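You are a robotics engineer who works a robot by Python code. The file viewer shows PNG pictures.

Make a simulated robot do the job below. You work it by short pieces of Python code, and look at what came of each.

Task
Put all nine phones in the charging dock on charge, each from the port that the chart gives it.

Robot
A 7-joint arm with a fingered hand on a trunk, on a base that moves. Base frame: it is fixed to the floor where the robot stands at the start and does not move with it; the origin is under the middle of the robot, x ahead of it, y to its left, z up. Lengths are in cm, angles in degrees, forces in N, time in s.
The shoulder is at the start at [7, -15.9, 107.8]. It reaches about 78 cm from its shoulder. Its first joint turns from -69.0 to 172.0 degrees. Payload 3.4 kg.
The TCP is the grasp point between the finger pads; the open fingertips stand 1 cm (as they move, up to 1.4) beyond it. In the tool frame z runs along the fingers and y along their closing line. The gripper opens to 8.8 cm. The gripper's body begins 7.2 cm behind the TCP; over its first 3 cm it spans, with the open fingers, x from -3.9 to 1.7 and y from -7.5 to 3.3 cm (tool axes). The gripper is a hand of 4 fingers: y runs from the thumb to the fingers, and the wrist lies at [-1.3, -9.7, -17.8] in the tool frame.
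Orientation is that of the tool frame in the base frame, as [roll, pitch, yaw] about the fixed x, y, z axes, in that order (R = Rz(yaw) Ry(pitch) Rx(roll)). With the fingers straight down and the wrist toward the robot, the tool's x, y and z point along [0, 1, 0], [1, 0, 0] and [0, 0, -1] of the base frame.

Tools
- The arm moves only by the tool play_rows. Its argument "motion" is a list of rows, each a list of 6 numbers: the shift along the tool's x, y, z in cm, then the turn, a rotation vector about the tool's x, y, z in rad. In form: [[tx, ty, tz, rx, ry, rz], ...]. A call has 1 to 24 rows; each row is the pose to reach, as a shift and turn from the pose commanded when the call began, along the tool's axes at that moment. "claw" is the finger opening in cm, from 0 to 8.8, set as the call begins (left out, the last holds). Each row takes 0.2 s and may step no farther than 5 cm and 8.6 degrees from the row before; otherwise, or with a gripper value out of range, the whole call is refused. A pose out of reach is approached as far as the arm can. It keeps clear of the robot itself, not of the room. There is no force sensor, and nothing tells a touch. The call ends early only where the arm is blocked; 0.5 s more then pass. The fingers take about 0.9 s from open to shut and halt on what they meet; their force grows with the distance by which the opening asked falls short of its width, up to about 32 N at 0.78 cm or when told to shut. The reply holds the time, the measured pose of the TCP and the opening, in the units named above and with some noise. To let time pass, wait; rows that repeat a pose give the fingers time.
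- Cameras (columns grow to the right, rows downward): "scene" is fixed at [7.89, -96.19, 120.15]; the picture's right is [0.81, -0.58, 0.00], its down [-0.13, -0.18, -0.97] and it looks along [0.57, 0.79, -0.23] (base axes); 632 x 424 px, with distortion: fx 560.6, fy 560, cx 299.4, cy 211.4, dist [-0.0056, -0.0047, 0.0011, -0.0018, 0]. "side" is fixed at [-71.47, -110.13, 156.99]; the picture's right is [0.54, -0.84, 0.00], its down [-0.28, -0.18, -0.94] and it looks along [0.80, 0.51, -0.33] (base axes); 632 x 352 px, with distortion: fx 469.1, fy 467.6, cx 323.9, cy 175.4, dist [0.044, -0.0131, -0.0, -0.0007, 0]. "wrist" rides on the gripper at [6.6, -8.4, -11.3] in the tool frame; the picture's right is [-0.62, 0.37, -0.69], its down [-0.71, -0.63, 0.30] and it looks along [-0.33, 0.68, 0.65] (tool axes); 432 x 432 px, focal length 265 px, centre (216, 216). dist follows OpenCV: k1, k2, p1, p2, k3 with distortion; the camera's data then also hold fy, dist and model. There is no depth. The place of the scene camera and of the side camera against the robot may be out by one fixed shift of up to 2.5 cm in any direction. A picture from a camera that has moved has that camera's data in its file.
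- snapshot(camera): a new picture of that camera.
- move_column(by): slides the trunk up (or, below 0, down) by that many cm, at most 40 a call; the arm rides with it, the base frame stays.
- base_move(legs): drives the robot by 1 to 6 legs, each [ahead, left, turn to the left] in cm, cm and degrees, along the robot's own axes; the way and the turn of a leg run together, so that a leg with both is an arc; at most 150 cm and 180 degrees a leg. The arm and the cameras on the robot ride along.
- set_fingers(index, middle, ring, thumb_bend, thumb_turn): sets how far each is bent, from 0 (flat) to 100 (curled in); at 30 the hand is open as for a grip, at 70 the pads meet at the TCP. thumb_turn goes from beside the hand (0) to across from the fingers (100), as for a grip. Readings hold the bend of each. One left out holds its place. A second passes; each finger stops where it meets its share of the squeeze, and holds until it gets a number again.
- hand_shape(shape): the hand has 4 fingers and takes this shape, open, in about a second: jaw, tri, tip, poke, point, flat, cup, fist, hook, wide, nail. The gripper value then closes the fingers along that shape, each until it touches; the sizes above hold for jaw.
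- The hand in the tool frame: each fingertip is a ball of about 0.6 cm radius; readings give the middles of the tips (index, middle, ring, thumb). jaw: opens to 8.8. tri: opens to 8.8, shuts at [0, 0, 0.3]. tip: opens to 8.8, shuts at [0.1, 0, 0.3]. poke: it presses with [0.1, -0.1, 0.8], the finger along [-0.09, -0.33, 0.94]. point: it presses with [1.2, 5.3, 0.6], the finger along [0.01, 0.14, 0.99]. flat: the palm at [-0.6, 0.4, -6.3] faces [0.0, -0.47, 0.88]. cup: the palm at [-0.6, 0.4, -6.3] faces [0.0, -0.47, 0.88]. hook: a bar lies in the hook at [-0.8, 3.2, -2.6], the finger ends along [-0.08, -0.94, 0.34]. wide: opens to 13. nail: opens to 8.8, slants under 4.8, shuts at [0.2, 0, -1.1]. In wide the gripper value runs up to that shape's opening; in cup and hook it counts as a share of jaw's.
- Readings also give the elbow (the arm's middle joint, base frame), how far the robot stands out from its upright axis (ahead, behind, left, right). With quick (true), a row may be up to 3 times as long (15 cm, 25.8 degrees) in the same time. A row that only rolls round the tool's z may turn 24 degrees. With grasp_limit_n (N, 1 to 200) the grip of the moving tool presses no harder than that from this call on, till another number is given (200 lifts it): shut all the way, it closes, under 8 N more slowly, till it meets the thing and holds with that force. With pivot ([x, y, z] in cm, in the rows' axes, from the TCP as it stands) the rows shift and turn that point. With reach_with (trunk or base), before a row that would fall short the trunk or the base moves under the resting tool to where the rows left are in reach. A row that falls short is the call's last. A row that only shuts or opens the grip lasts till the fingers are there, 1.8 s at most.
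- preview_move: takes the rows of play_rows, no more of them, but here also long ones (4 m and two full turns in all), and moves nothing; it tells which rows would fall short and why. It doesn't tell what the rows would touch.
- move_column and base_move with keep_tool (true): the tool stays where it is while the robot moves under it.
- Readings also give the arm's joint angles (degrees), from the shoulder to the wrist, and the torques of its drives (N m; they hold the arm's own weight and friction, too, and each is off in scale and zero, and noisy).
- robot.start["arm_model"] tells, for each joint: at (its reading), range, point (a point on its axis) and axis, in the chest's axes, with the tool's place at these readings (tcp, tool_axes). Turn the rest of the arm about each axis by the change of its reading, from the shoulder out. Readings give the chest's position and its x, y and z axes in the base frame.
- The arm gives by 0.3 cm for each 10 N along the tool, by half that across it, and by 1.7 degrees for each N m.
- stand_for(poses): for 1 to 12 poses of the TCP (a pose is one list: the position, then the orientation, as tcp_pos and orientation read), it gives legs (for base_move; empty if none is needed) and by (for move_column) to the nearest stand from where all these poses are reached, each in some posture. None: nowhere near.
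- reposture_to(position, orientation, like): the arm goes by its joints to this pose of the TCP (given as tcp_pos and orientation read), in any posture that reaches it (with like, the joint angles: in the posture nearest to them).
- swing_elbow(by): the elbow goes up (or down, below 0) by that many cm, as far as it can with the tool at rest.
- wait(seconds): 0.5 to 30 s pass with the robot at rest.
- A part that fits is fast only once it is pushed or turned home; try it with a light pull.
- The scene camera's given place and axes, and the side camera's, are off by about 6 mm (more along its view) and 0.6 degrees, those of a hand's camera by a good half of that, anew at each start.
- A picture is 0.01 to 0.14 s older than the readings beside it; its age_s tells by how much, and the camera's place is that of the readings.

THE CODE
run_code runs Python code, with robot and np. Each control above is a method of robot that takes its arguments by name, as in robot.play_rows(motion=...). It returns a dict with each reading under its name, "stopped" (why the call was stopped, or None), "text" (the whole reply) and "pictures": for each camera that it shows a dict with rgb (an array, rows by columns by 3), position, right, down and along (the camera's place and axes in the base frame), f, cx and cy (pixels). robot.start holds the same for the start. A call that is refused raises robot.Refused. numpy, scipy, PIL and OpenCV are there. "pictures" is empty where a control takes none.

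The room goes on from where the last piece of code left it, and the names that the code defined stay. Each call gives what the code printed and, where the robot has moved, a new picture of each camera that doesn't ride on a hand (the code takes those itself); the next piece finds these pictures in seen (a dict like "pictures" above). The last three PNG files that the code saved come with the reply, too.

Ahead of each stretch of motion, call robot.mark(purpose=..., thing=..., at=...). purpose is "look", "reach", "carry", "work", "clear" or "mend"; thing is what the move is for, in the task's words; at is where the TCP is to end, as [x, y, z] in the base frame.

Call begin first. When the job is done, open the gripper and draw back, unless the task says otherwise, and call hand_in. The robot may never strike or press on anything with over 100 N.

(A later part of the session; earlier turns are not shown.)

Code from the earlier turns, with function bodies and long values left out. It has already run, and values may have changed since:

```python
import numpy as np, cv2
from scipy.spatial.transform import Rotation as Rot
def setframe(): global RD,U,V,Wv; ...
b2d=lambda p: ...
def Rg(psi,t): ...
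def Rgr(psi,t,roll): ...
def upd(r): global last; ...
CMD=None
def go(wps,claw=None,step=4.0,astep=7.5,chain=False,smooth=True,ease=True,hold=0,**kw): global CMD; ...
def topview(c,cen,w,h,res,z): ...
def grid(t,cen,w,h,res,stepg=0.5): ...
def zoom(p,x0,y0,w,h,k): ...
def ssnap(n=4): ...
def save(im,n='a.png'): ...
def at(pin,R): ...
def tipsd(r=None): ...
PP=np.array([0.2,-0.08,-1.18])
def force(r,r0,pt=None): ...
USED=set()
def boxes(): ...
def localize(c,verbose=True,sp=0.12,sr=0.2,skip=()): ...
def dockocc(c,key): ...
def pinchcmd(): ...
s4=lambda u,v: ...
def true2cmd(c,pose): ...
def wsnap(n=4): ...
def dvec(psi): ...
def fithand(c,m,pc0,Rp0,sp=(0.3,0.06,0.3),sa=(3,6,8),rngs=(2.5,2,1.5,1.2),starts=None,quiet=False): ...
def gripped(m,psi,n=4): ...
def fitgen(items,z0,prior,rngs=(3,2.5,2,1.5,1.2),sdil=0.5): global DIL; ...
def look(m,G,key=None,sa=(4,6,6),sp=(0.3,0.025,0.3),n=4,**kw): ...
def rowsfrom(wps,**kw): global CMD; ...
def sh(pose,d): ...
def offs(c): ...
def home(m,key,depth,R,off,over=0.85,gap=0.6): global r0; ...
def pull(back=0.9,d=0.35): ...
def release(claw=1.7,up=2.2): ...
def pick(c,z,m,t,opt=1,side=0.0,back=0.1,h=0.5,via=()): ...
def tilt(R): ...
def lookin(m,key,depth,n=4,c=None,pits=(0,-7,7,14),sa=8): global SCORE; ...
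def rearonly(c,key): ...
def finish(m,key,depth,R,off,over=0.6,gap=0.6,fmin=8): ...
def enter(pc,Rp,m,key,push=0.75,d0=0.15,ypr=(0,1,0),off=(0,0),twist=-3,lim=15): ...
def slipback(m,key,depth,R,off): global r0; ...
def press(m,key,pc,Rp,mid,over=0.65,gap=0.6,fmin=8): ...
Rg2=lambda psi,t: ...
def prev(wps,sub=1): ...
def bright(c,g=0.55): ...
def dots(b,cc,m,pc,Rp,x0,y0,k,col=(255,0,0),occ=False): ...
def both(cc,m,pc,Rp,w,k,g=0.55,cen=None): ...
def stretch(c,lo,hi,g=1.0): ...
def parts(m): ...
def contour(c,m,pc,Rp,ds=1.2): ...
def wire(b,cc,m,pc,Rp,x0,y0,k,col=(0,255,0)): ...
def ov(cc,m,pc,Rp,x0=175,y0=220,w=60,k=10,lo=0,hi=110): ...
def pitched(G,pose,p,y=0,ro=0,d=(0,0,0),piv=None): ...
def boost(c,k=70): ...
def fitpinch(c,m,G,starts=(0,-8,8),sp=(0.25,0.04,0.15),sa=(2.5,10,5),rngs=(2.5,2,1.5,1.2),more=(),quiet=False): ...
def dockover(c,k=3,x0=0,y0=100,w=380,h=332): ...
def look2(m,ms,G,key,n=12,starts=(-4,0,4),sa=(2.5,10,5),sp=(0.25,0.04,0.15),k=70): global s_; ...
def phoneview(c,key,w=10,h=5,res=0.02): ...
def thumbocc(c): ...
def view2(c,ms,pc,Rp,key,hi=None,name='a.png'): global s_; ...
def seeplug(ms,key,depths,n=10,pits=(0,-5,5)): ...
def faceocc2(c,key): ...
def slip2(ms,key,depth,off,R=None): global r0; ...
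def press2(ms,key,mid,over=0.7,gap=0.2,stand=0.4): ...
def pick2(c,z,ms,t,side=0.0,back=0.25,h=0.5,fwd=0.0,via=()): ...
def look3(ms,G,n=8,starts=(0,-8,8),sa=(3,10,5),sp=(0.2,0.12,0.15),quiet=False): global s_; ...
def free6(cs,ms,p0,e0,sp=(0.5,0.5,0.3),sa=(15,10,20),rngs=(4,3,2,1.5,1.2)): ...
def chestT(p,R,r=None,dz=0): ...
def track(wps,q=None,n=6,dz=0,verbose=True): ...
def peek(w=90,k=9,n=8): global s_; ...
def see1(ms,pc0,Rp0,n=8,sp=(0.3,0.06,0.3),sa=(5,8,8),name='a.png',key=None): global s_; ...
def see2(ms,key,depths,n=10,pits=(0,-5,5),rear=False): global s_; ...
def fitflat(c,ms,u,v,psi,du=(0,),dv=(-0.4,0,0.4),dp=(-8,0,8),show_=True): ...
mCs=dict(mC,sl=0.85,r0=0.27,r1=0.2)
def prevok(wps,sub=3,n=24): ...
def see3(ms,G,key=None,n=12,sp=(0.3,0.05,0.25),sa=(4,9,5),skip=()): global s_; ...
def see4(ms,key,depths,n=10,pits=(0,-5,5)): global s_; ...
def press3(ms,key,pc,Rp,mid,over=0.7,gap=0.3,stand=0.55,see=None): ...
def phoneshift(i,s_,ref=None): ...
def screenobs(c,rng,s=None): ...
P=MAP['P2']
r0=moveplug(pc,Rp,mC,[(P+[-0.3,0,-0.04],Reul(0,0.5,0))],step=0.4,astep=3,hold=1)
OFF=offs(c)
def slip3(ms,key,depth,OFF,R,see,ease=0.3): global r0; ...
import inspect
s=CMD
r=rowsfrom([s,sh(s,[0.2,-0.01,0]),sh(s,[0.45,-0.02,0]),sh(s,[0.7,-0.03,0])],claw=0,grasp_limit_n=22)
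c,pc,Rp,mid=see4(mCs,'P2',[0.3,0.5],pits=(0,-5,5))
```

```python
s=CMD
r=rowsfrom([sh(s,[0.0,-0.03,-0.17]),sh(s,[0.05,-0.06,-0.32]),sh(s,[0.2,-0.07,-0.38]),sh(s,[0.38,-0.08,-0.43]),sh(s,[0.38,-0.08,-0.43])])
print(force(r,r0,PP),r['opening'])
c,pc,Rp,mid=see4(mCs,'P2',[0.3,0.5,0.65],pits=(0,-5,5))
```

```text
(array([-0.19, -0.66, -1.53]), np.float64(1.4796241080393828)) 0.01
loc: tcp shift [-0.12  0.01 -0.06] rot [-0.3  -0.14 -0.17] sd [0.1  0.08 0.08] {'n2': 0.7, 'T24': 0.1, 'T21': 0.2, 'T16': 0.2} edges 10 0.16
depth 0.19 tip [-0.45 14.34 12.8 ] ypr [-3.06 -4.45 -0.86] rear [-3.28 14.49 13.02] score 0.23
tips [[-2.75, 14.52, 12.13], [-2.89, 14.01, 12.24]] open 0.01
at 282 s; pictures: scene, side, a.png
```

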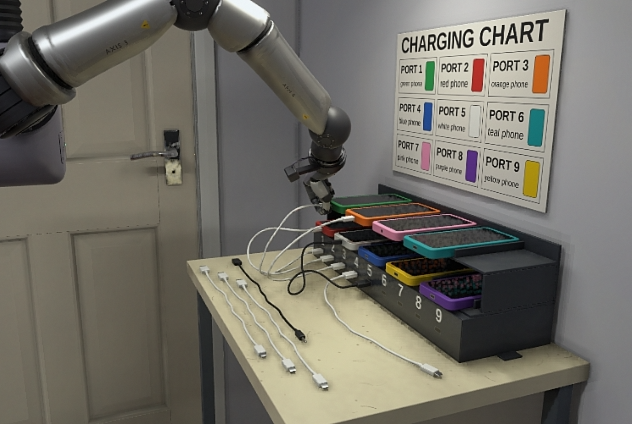

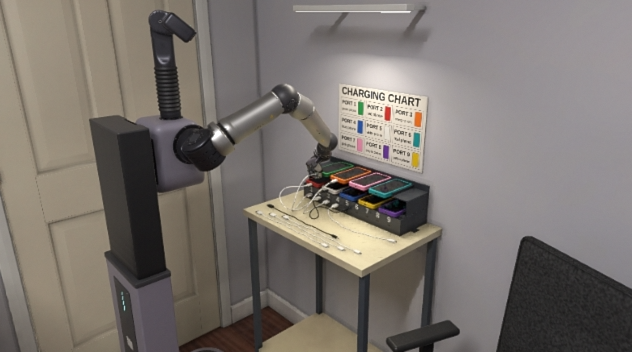

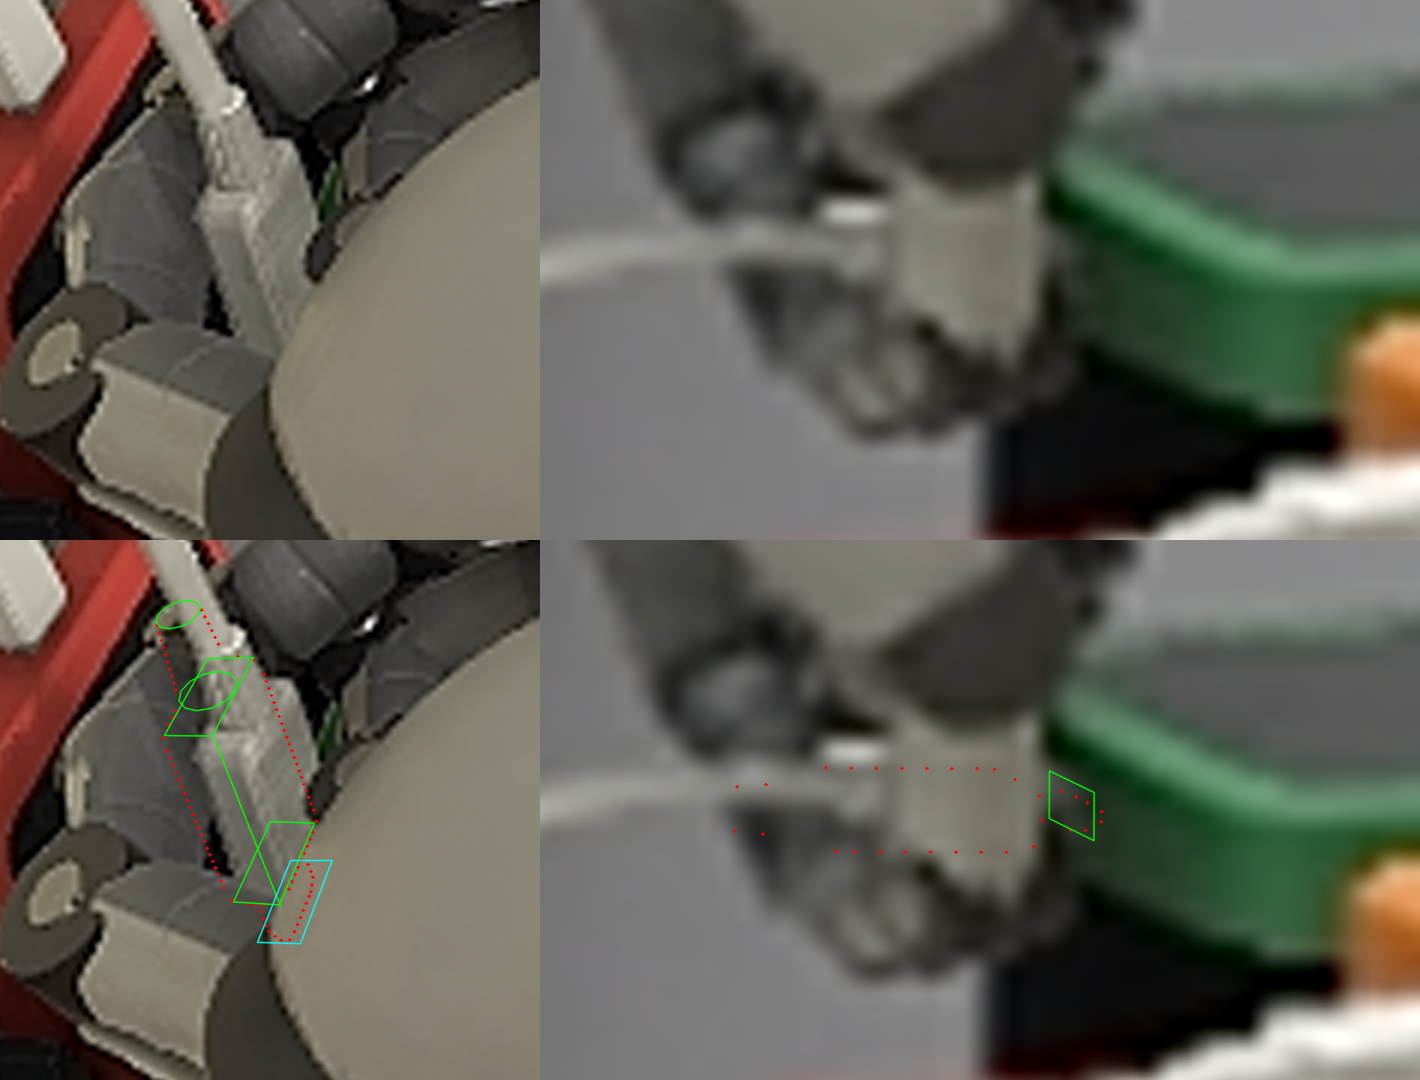

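```python
for dd in ([0.3],[0.45],[0.6],[0.68]):
    c_,pc,Rp,G=lookin(mCs,'P2',dd,c=c,pits=(0,-5,-10,-14))
c,pc,Rp,mid=see4(mCs,'P2',[0.3,0.45,0.6,0.68],pits=(-6,-10,-14))
```

```text
depth 0.49 tip [-0.15 14.39 12.87] ypr [-2.33 -7.58  0.01] rear [-2.96 14.5  13.24] score 0.71
depth 0.53 tip [-0.11 14.39 12.86] ypr [-3.1  -7.05  0.14] rear [-2.93 14.54 13.21] score 0.72
depth 0.55 tip [-0.09 14.39 12.86] ypr [-3.75 -6.66  0.23] rear [-2.91 14.57 13.19] score 0.72
depth 0.56 tip [-0.08 14.38 12.86] ypr [-4.06 -6.49  0.23] rear [-2.9  14.58 13.18] score 0.72
loc: tcp shift [-0.12  0.01 -0.06] rot [-0.3  -0.14 -0.17] sd [0.1  0.08 0.08] {'n2': 0.8, 'T24': 0.1, 'T21': 0.2, 'T16': 0.2} edges 10 0.17
depth 0.55 tip [-0.09 14.39 12.86] ypr [-3.75 -6.66  0.24] rear [-2.91 14.57 13.19] score 0.72
tips [[-2.75, 14.52, 12.13], [-2.89, 14.01, 12.24]] open 0.01
at 282 s; pictures: a.png
```

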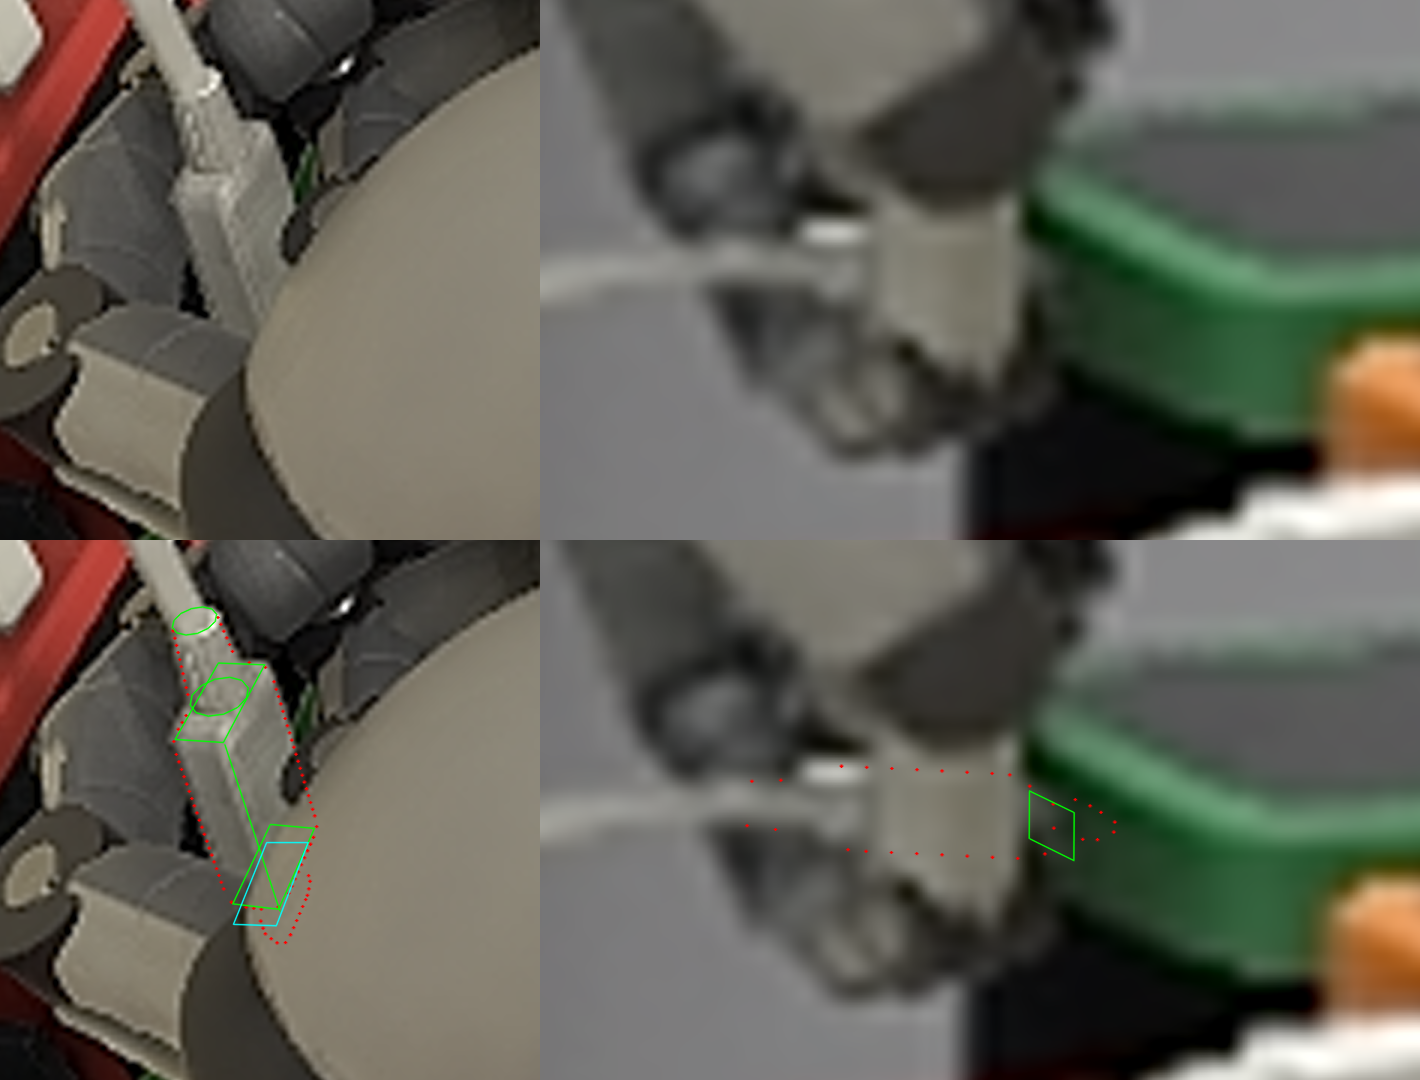

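```python
print(PP,c['tips'],pinchcmd(),OFF,offs(c))
```

```text
[ 0.2  -0.08 -1.18] [[ 0.3   0.41 -1.  ]
 [-0.68 -0.19 -4.88]
 [-2.09 -0.3  -5.52]
 [ 0.41 -0.09 -1.16]] [-2.69 14.15 12.43] [0.07 0.09 0.01] [0.01 0.13 0.11]
at 282 s; pictures: none, as the robot has not moved
```

```python
OFF=offs(c)
tg=np.array([-2.5,14.40,12.78])+OFF
robot.mark(purpose='mend',thing='plug in the green phone',at=at(tg,CMD[1])[0].round(1).tolist())
s=CMD; d=tg-pinchcmd()
r0=rowsfrom([s,sh(s,d*[0.3,0.5,0.1]),sh(s,d*[0.7,1,0.55]),sh(s,d),sh(s,d)],claw=2.1)
c,pc,Rp,mid=see4(mCs,'P2',[0.2,0.3,0.45,0.6],pits=(0,-6,6))
```

```text
loc: tcp shift [-0.07  0.06 -0.11] rot [0.01 0.08 0.04] sd [0.07 0.07 0.07] {'n2': 0.2, 'T23': 0.3, 'T22': 0.1, 'T16': 0.3} edges 12 0.20
depth 0.54 tip [-0.1  14.38 12.87] ypr [-1.94 -1.3  -1.09] rear [-2.94 14.47 12.93] score 0.76
tips [[-2.56, 16.33, 12.77], [-2.5, 12.94, 12.73]] open 2.22
at 284 s; pictures: scene, side, a.png
```

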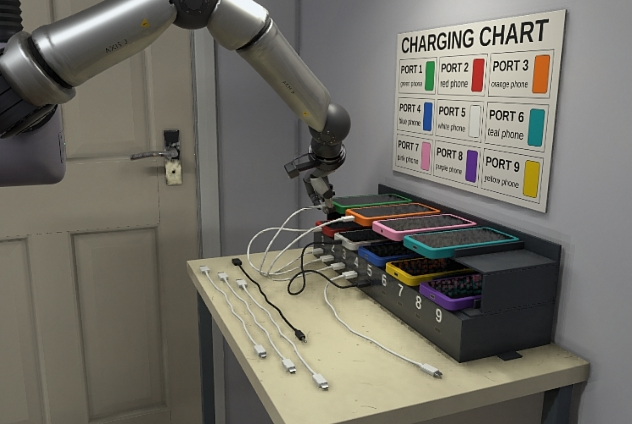

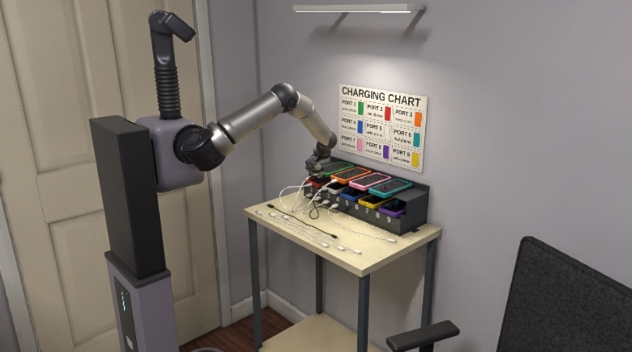

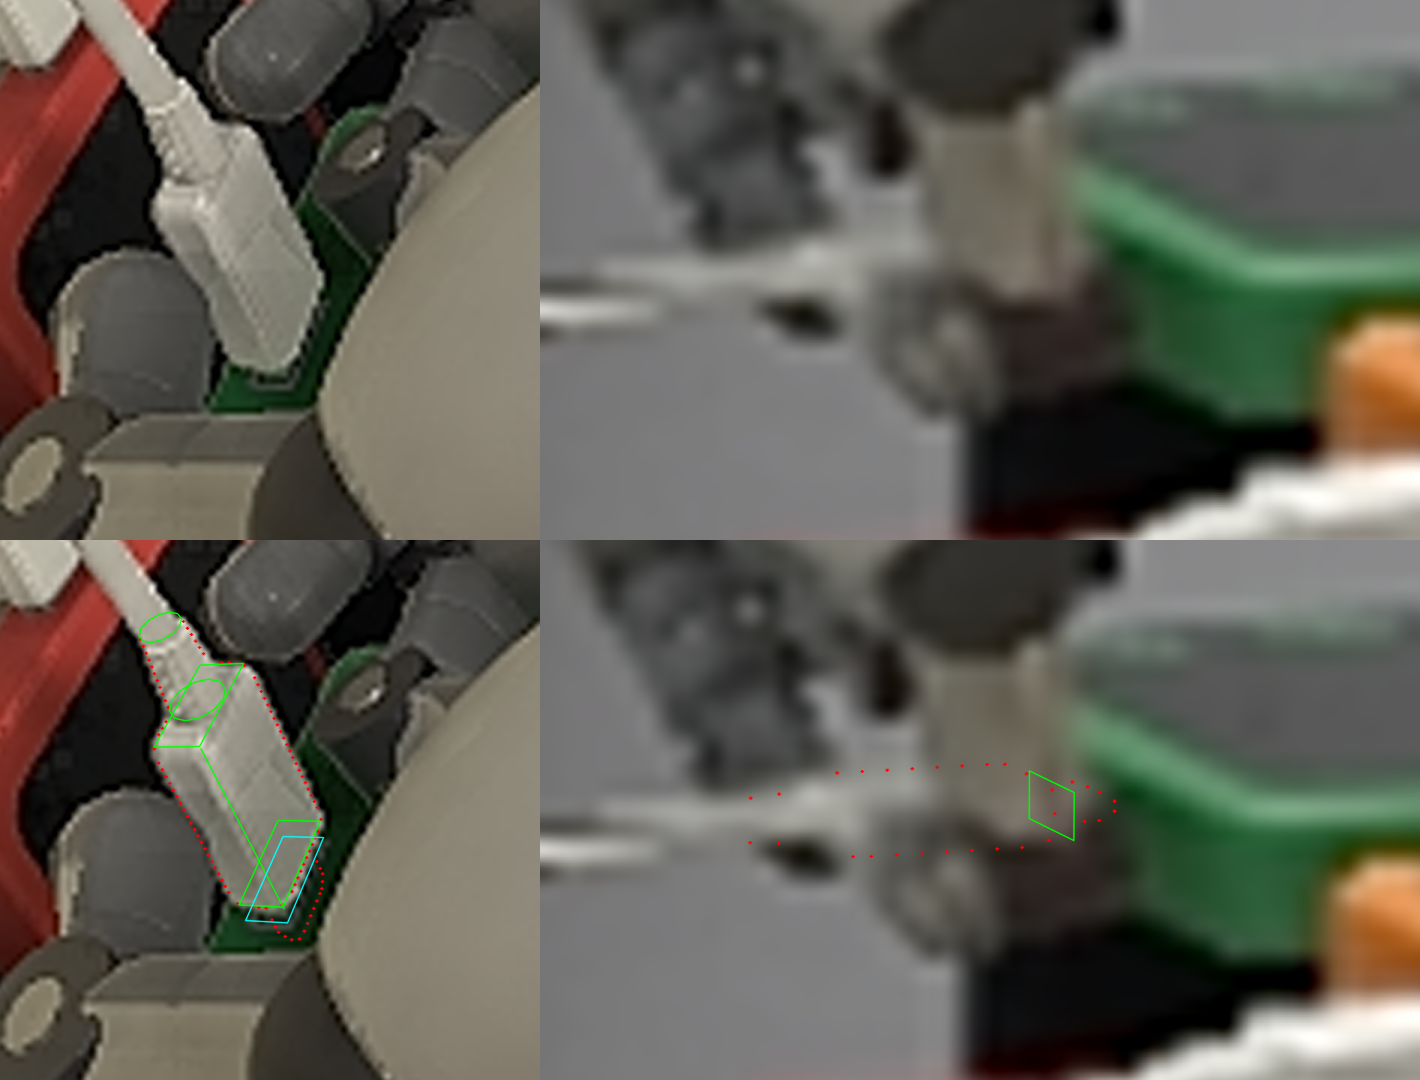

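```python
robot.mark(purpose='work',thing='plug in the green phone',at=(CMD[0]+RD@np.array([0.8,-0.2,0])).round(1).tolist())
s=CMD; r=rowsfrom([sh(s,[0,-0.12,0]),sh(s,[0,-0.2,0]),sh(s,[0,-0.2,0]),sh(s,[0,-0.2,0])],claw=0,grasp_limit_n=15); print(force(r,r0,PP),r['opening'],tipsd())
R=Rot.from_euler('z',1.5,degrees=True).as_matrix()@CMD[1]
r=go([at(pinchcmd()+[0.65,-0.03,-0.15],R)],step=0.2,hold=1,ease=False,chain=True); print('F',force(r,r0,PP)[0])
c,pc,Rp,mid=see4(mCs,'P2',[0.5,0.68],pits=(0,-4,4))
```

```text
(array([ 0.17, -0.3 ,  0.02]), np.float64(0.6994389336383385)) 0.86 [[-2.53 15.14 12.89]
 [-2.42 13.19 13.07]]
rows 5 t 287.2 tcp [-1.68 14.51 11.84] err [-0.35  0.11  0.18] ang 0.31 open 0.66 q [123, 13, 13, 79, 32, -41, -127]
F [-7.83  1.6  -0.55]
loc: tcp shift [-0.12 -0.07 -0.12] rot [-0.12 -0.03 -0.15] sd [0.08 0.05 0.05] {'n2': 0.6, 'n4': 0.2, 'T23': 0.0, 'T22': 0.1, 'T16': 0.1} edges 11 0.06
depth 0.54 tip [-0.1  14.4  12.87] ypr [2.25 0.78 0.06] rear [-2.94 14.29 12.83] score 0.78
tips [[-2.55, 15.13, 12.65], [-2.35, 13.26, 12.86]] open 0.66
at 287 s; pictures: scene, side, a.png
```

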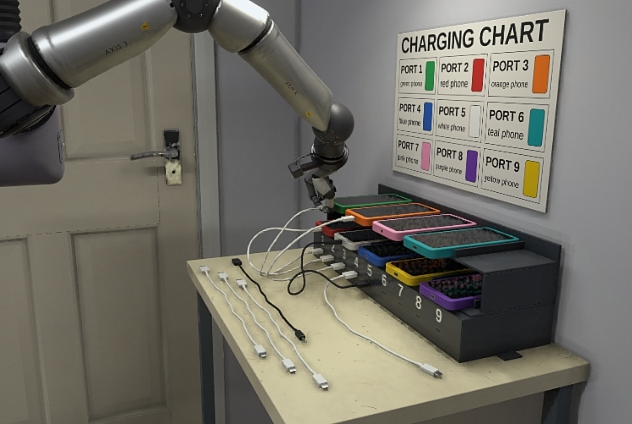

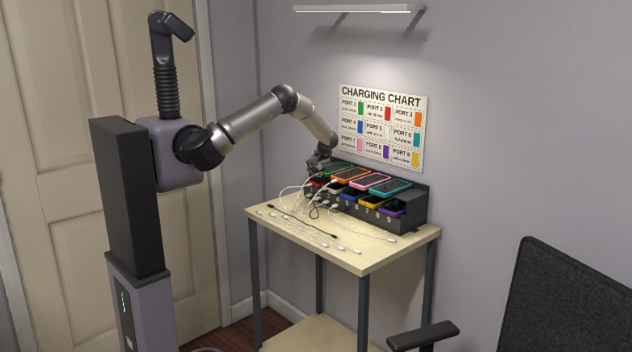

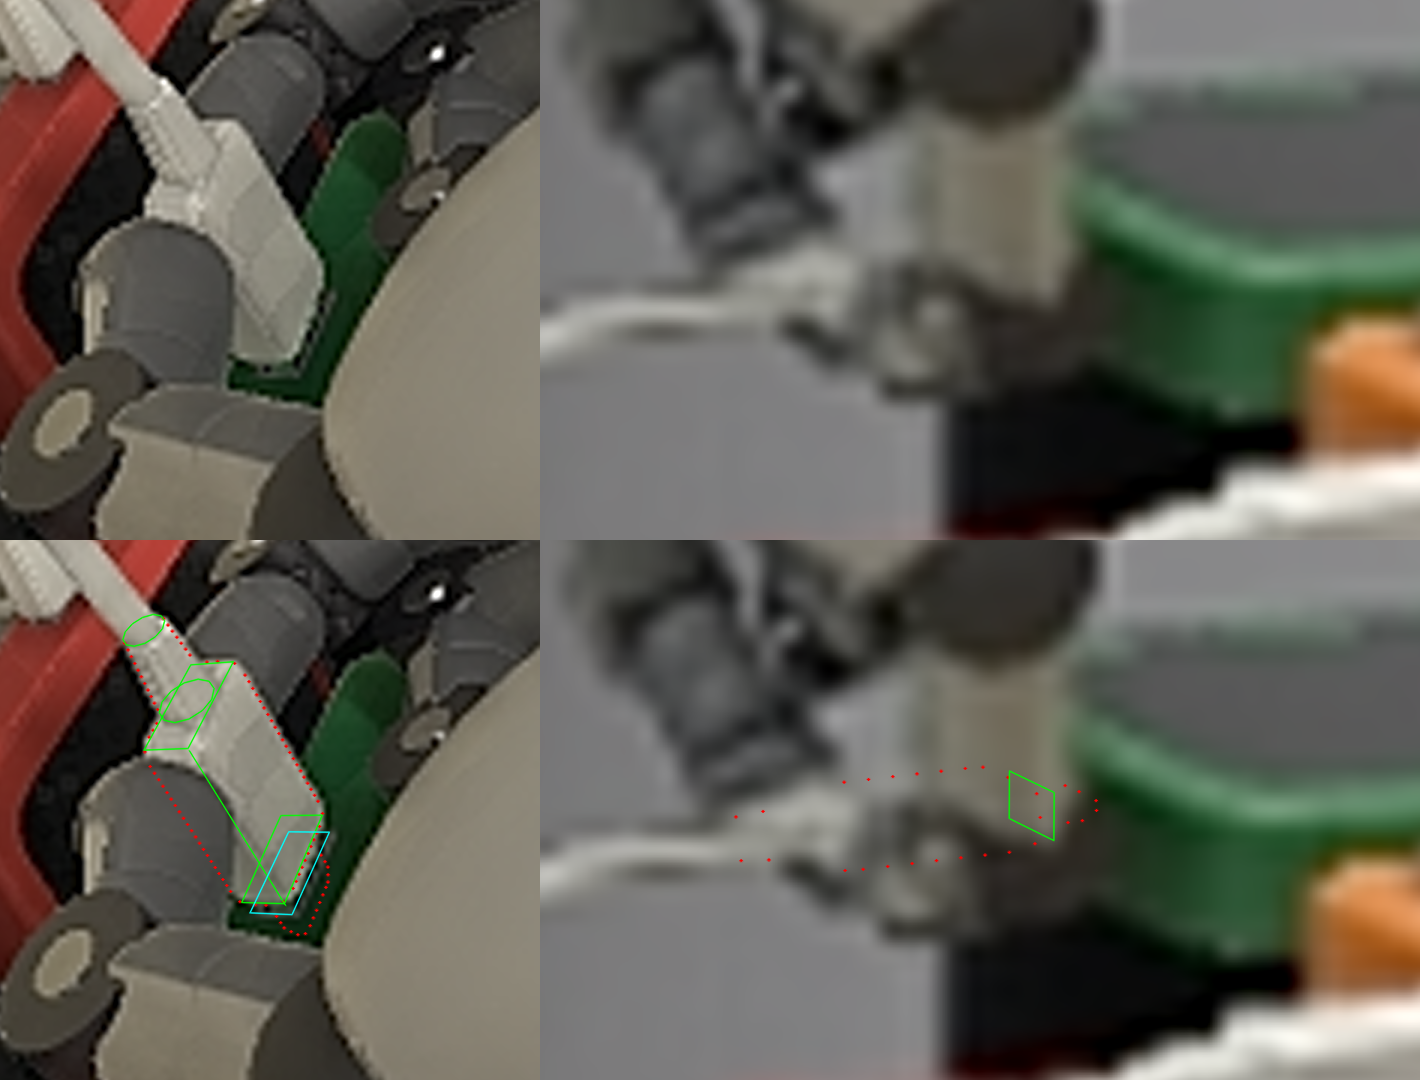

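```python
r=go([at(pinchcmd()+[0.1,0.1,-0.02],CMD[1]),at(pinchcmd()+[0.42,0.12,-0.1],CMD[1])],step=0.15,hold=1,ease=False,chain=True,claw=0,grasp_limit_n=22); print('F',force(r,r0,PP)[0])
c,pc,Rp,mid=see4(mCs,'P2',[0.5,0.68],pits=(0,-4,4))
```

```text
rows 5 t 288.3 tcp [-1.4 14.6 11.7] err [-0.49  0.08  0.14] ang 0.32 open 0.68 q [122, 13, 13, 78, 32, -41, -127]
F [-9.93  0.57 -0.25]
loc: tcp shift [-0.13 -0.12 -0.09] rot [-0.16 -0.05 -0.21] sd [0.08 0.05 0.05] {'n2': 0.8, 'n4': 0.2, 'T23': 0.1, 'T22': 0.1, 'T16': 0.0} edges 11 0.12
depth 0.78 tip [ 0.14 14.41 12.89] ypr [ 2.51  1.76 -0.63] rear [-2.69 14.28 12.8 ] score 0.76
tips [[-2.12, 15.16, 12.63], [-2.12, 13.26, 12.81]] open 0.68
at 288 s; pictures: scene, side, a.png
```

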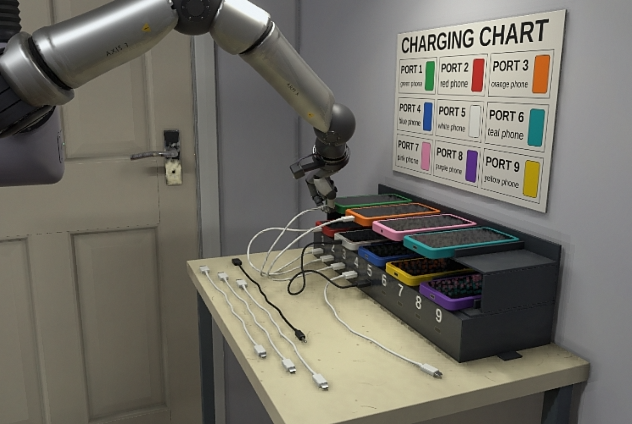

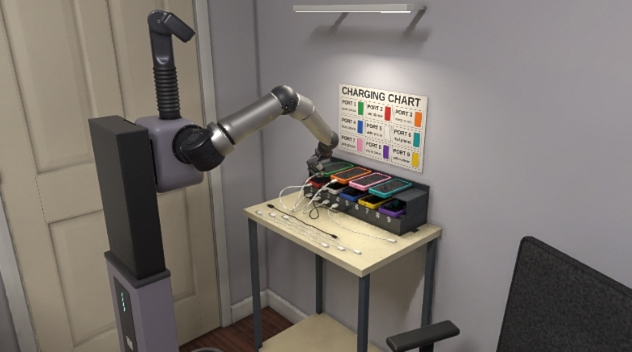

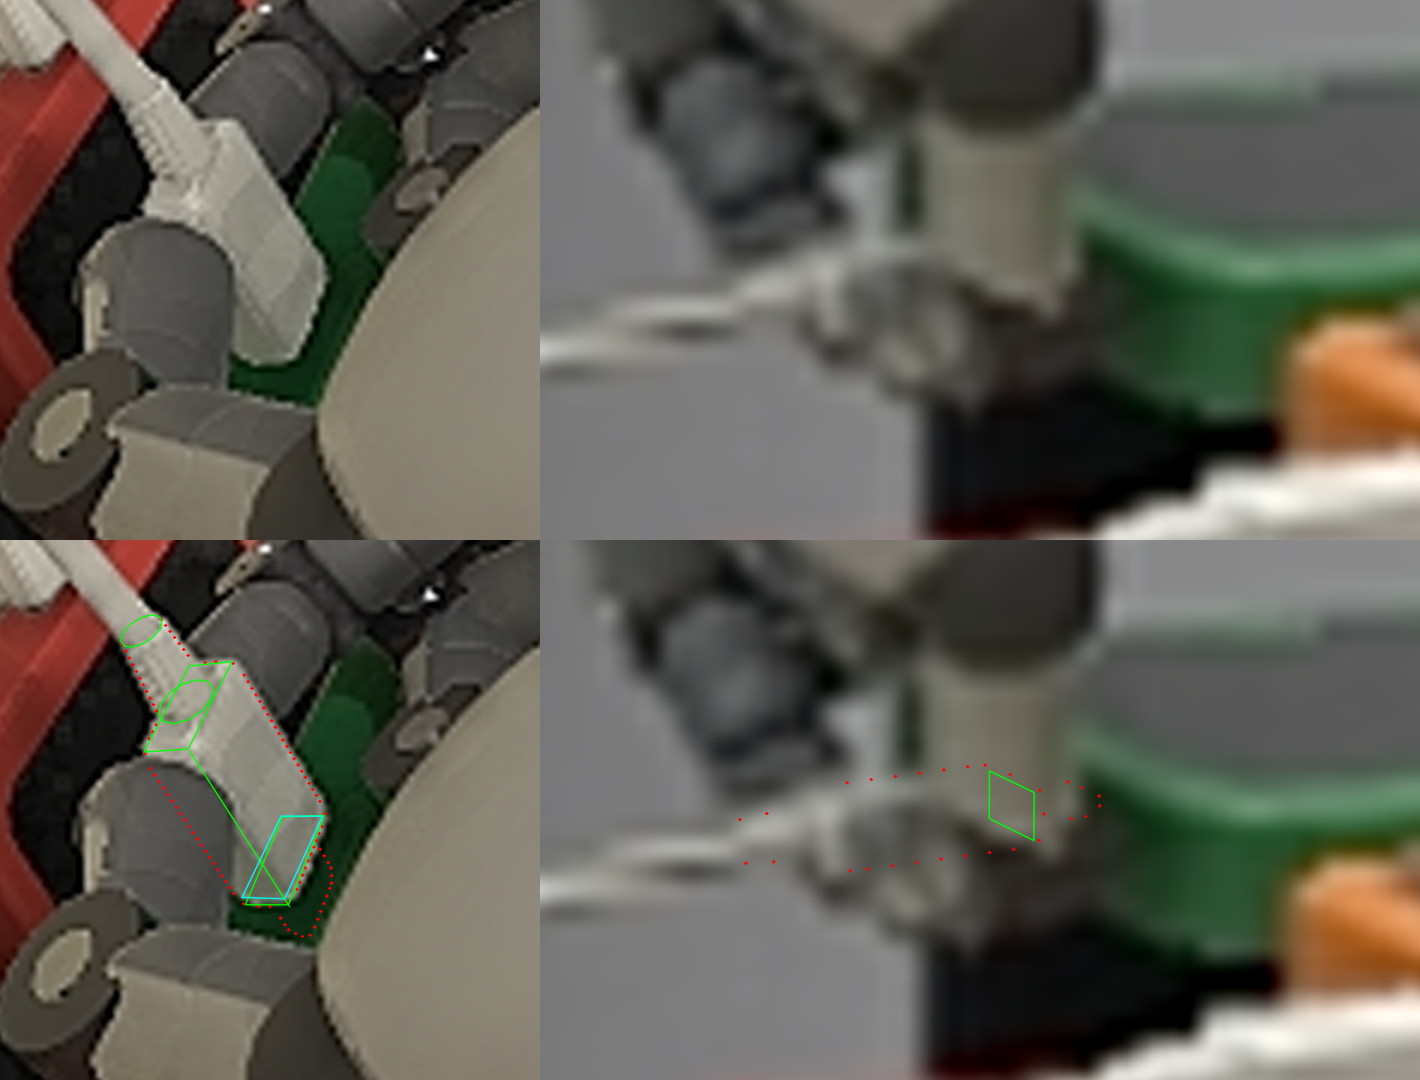

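```python
s=CMD; r=rowsfrom([sh(s,[-0.35,0,0.1]),sh(s,[-0.7,0,0.2]),sh(s,[-0.92,0,0.22]),sh(s,[-0.92,0,0.22])],claw=0,grasp_limit_n=8); print('pull F',force(r,r0,PP)[0],r['opening'])
c,pc,Rp,mid=see4(mCs,'P2',[0.5,0.68],pits=(0,-4,4))
```

```text
pull F [ 0.61  0.08 -1.23] 0.64
loc: tcp shift [-0.15  0.04  0.  ] rot [-0.07  0.03 -0.03] sd [0.07 0.06 0.05] {'n2': 0.4, 'n4': 0.3, 'T23': 0.1, 'T16': 0.2} edges 11 0.13
depth 0.76 tip [ 0.12 14.38 12.85] ypr [1.4  0.14 0.5 ] rear [-2.71 14.31 12.85] score 0.75
tips [[-2.48, 15.11, 12.78], [-2.25, 13.09, 12.91]] open 0.64
at 290 s; pictures: scene, side, a.png
```

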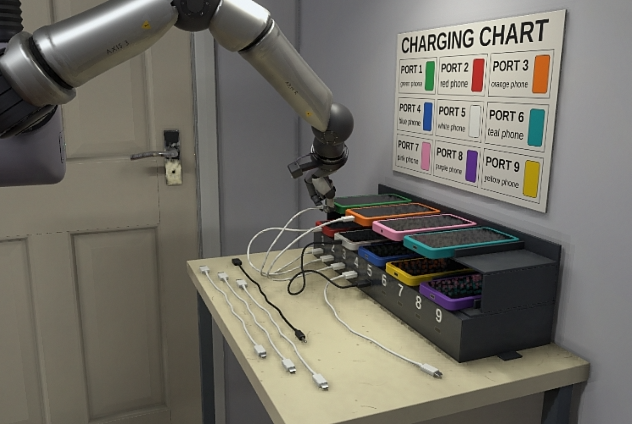

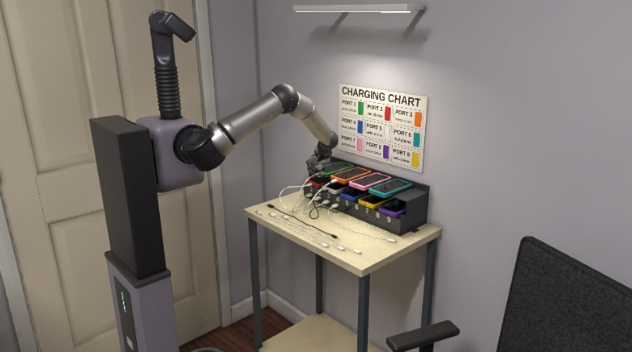

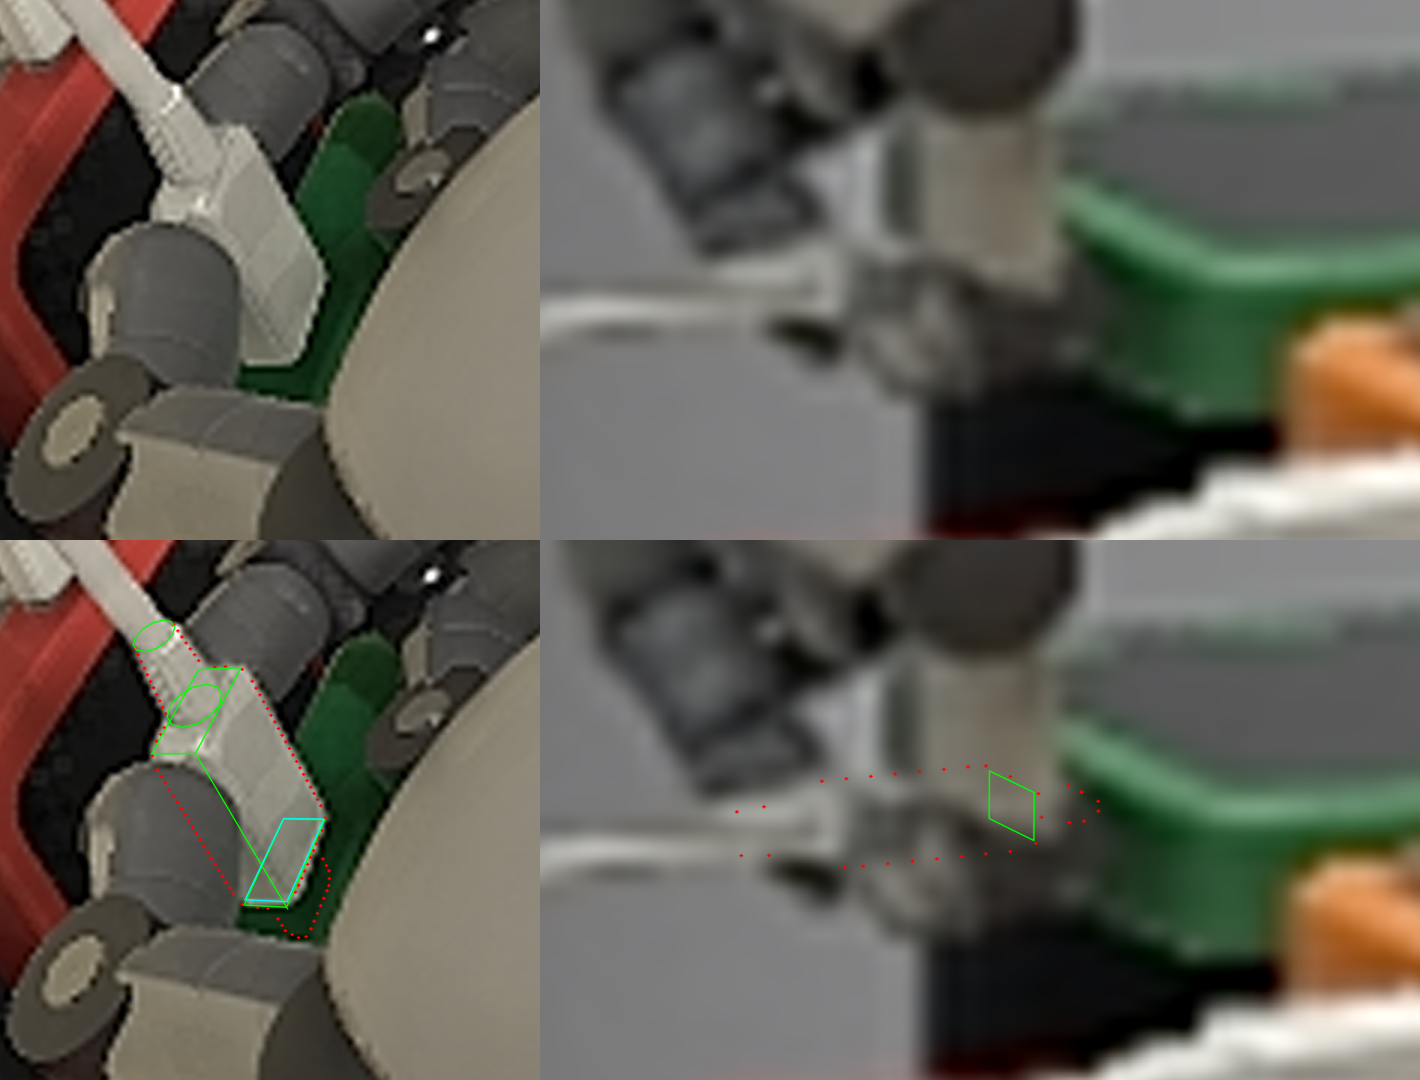

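```python
USED.add('P2')
import types
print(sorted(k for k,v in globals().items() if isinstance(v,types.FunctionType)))
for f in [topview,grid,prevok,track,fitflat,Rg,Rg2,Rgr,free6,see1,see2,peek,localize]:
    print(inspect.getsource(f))
```

```text
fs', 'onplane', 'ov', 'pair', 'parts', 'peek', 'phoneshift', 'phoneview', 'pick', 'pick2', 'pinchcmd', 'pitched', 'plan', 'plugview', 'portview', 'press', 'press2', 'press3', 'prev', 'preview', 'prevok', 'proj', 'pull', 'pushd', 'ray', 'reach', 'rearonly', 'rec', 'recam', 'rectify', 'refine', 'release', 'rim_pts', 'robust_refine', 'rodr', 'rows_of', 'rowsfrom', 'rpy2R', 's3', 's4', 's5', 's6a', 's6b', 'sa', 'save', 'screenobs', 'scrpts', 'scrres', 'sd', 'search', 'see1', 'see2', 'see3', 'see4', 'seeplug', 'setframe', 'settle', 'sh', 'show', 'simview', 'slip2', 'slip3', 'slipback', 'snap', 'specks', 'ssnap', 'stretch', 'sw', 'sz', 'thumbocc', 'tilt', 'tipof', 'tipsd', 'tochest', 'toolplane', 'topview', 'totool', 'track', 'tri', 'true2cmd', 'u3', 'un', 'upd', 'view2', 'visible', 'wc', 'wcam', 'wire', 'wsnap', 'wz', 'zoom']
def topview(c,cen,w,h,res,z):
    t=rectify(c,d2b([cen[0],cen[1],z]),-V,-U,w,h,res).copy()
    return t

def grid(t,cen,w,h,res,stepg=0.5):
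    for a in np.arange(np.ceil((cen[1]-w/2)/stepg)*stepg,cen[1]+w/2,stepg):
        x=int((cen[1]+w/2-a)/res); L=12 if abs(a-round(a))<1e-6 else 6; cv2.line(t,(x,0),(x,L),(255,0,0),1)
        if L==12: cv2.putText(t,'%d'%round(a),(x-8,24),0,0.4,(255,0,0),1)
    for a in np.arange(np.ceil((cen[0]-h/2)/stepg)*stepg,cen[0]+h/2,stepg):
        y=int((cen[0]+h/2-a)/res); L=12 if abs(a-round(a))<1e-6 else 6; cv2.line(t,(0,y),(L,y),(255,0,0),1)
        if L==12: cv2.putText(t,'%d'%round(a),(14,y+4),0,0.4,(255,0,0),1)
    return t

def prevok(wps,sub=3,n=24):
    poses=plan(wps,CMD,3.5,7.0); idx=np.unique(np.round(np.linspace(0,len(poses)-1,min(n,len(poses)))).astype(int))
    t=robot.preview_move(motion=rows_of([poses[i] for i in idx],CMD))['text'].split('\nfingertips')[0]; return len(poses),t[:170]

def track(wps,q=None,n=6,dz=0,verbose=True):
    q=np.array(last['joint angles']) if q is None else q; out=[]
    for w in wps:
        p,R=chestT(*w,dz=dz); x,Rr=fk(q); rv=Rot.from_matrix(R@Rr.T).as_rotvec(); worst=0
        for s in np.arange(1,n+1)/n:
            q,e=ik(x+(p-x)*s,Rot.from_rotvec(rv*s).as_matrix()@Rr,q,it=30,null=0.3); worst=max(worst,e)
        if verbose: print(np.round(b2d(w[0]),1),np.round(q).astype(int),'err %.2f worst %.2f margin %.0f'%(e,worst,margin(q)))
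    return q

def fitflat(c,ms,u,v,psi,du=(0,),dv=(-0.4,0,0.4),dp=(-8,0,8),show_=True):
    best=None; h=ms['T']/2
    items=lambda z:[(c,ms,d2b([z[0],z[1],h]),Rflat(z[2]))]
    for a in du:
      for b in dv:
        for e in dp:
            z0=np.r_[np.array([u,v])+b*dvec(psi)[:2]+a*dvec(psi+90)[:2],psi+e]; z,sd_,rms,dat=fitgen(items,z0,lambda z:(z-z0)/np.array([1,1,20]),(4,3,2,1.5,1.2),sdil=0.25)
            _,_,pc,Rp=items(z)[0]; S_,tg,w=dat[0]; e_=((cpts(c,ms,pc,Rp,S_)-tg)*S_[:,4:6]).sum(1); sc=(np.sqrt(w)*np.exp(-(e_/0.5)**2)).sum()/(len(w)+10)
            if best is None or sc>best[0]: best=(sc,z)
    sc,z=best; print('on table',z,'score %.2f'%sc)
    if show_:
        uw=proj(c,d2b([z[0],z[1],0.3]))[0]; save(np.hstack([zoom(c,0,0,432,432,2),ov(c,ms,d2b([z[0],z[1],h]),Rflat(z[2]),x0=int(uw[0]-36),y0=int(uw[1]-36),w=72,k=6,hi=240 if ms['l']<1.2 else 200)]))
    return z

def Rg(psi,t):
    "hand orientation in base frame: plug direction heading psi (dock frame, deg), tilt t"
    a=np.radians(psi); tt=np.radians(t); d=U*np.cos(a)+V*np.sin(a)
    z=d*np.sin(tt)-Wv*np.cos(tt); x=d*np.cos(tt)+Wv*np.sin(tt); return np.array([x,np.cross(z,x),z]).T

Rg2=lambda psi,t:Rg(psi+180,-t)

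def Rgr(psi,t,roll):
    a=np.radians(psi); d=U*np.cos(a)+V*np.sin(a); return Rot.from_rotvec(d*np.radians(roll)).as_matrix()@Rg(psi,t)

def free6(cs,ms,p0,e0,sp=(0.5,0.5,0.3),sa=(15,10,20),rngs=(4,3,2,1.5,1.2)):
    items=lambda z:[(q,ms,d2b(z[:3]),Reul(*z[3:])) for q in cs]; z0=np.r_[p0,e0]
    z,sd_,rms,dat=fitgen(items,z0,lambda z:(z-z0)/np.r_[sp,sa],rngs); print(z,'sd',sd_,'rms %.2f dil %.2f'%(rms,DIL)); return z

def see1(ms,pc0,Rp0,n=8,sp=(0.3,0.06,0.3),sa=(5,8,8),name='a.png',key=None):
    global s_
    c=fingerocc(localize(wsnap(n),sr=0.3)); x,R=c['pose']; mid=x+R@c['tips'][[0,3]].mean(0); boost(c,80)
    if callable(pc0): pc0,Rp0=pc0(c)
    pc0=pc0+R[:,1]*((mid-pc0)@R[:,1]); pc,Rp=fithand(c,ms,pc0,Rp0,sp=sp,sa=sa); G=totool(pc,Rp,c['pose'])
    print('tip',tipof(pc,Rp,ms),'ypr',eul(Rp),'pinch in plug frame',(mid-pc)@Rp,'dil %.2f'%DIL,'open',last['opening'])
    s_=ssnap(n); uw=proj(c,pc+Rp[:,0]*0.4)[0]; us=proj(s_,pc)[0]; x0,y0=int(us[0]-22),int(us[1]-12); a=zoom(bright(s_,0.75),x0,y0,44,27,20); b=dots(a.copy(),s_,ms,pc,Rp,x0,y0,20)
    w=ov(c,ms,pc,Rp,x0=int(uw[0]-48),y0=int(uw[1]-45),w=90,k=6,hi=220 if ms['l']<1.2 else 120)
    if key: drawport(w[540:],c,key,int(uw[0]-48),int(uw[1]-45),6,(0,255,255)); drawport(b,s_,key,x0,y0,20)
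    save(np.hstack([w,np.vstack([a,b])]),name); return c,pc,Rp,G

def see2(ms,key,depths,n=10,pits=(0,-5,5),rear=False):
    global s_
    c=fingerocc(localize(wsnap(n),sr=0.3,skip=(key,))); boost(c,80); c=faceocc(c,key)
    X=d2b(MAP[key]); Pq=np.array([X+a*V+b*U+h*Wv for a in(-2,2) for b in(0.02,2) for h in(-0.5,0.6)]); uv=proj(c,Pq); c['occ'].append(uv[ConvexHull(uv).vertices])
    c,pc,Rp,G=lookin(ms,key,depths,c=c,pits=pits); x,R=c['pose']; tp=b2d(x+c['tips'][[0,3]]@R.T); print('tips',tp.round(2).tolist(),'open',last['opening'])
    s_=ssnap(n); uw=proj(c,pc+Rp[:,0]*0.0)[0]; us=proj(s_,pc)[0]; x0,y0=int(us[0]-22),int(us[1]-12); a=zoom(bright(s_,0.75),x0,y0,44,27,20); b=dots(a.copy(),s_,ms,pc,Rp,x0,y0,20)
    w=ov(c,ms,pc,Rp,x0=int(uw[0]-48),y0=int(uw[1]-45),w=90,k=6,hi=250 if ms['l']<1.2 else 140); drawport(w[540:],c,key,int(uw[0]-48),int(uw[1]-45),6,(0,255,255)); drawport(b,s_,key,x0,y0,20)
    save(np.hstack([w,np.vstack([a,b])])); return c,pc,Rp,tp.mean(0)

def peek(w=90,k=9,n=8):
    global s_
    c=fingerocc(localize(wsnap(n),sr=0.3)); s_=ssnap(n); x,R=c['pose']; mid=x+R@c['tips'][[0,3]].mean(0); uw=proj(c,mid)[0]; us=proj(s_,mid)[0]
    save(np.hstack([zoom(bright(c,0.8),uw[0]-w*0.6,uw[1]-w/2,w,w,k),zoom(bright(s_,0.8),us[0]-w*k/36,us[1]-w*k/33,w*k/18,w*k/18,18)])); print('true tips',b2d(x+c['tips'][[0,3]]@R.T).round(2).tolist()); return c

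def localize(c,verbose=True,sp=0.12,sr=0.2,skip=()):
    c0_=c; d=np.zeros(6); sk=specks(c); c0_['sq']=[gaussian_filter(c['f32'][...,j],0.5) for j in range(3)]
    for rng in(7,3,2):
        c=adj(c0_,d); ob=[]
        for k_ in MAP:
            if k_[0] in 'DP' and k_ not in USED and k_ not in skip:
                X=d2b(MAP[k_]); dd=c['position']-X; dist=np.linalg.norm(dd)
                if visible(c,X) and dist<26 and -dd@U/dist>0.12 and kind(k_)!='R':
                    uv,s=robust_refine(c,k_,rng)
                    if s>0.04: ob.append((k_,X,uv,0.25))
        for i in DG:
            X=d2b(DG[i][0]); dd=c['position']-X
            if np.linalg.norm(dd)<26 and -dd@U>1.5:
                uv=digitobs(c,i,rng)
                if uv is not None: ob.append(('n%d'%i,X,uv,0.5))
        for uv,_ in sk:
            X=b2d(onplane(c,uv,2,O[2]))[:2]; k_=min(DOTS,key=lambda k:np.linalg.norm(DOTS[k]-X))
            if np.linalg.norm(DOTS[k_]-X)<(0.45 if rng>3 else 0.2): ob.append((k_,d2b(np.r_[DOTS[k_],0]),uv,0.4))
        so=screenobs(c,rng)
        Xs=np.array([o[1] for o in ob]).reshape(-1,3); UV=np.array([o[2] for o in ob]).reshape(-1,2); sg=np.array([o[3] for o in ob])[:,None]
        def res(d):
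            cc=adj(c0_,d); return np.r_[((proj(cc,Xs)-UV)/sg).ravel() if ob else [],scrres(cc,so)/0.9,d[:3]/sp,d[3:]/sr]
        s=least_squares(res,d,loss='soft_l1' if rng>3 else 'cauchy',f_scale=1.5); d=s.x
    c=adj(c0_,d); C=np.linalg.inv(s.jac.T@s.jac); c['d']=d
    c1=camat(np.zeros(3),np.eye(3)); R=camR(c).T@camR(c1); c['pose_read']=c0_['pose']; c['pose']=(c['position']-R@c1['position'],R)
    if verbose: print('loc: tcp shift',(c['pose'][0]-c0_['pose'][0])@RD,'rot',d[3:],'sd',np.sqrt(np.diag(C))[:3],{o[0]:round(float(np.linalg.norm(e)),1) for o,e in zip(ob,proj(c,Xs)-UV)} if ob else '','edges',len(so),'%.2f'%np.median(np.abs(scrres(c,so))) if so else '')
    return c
at 290 s; pictures: none, as the robot has not moved
```

```python
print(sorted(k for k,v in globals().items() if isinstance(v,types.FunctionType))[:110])
s_=ssnap(12)
t=grid(topview(bright(s_,0.9),(-12,0),66,30,0.05,0.25),(-12,0),66,30,0.05,1.0)
save(t,'a.png'); save(zoom(bright(s_,0.9),180,180,340,230,4),'b.png')
z=fitflat(s_,mCs,-4.9,-26,-85,du=(-0.3,0,0.3),show_=False)
```

```text
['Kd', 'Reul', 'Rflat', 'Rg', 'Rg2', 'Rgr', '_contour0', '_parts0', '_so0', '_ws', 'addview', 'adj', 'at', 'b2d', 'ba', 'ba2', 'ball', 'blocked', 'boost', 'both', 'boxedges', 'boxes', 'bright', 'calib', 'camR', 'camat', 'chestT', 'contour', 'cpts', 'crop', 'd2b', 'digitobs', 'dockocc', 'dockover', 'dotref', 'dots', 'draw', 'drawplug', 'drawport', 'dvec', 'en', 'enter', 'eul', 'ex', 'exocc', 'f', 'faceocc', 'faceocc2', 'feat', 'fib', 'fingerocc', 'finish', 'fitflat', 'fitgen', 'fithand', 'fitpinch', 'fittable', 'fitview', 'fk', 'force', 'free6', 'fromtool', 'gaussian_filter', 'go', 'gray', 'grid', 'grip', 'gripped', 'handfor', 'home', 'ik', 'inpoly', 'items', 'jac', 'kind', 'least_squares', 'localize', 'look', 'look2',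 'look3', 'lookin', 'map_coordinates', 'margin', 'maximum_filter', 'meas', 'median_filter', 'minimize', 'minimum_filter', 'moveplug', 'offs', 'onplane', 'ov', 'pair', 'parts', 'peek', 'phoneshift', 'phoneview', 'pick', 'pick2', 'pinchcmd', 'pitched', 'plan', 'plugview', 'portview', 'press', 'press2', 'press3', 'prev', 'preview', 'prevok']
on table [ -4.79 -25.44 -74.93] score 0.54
at 290 s; pictures: a.png, b.png
```

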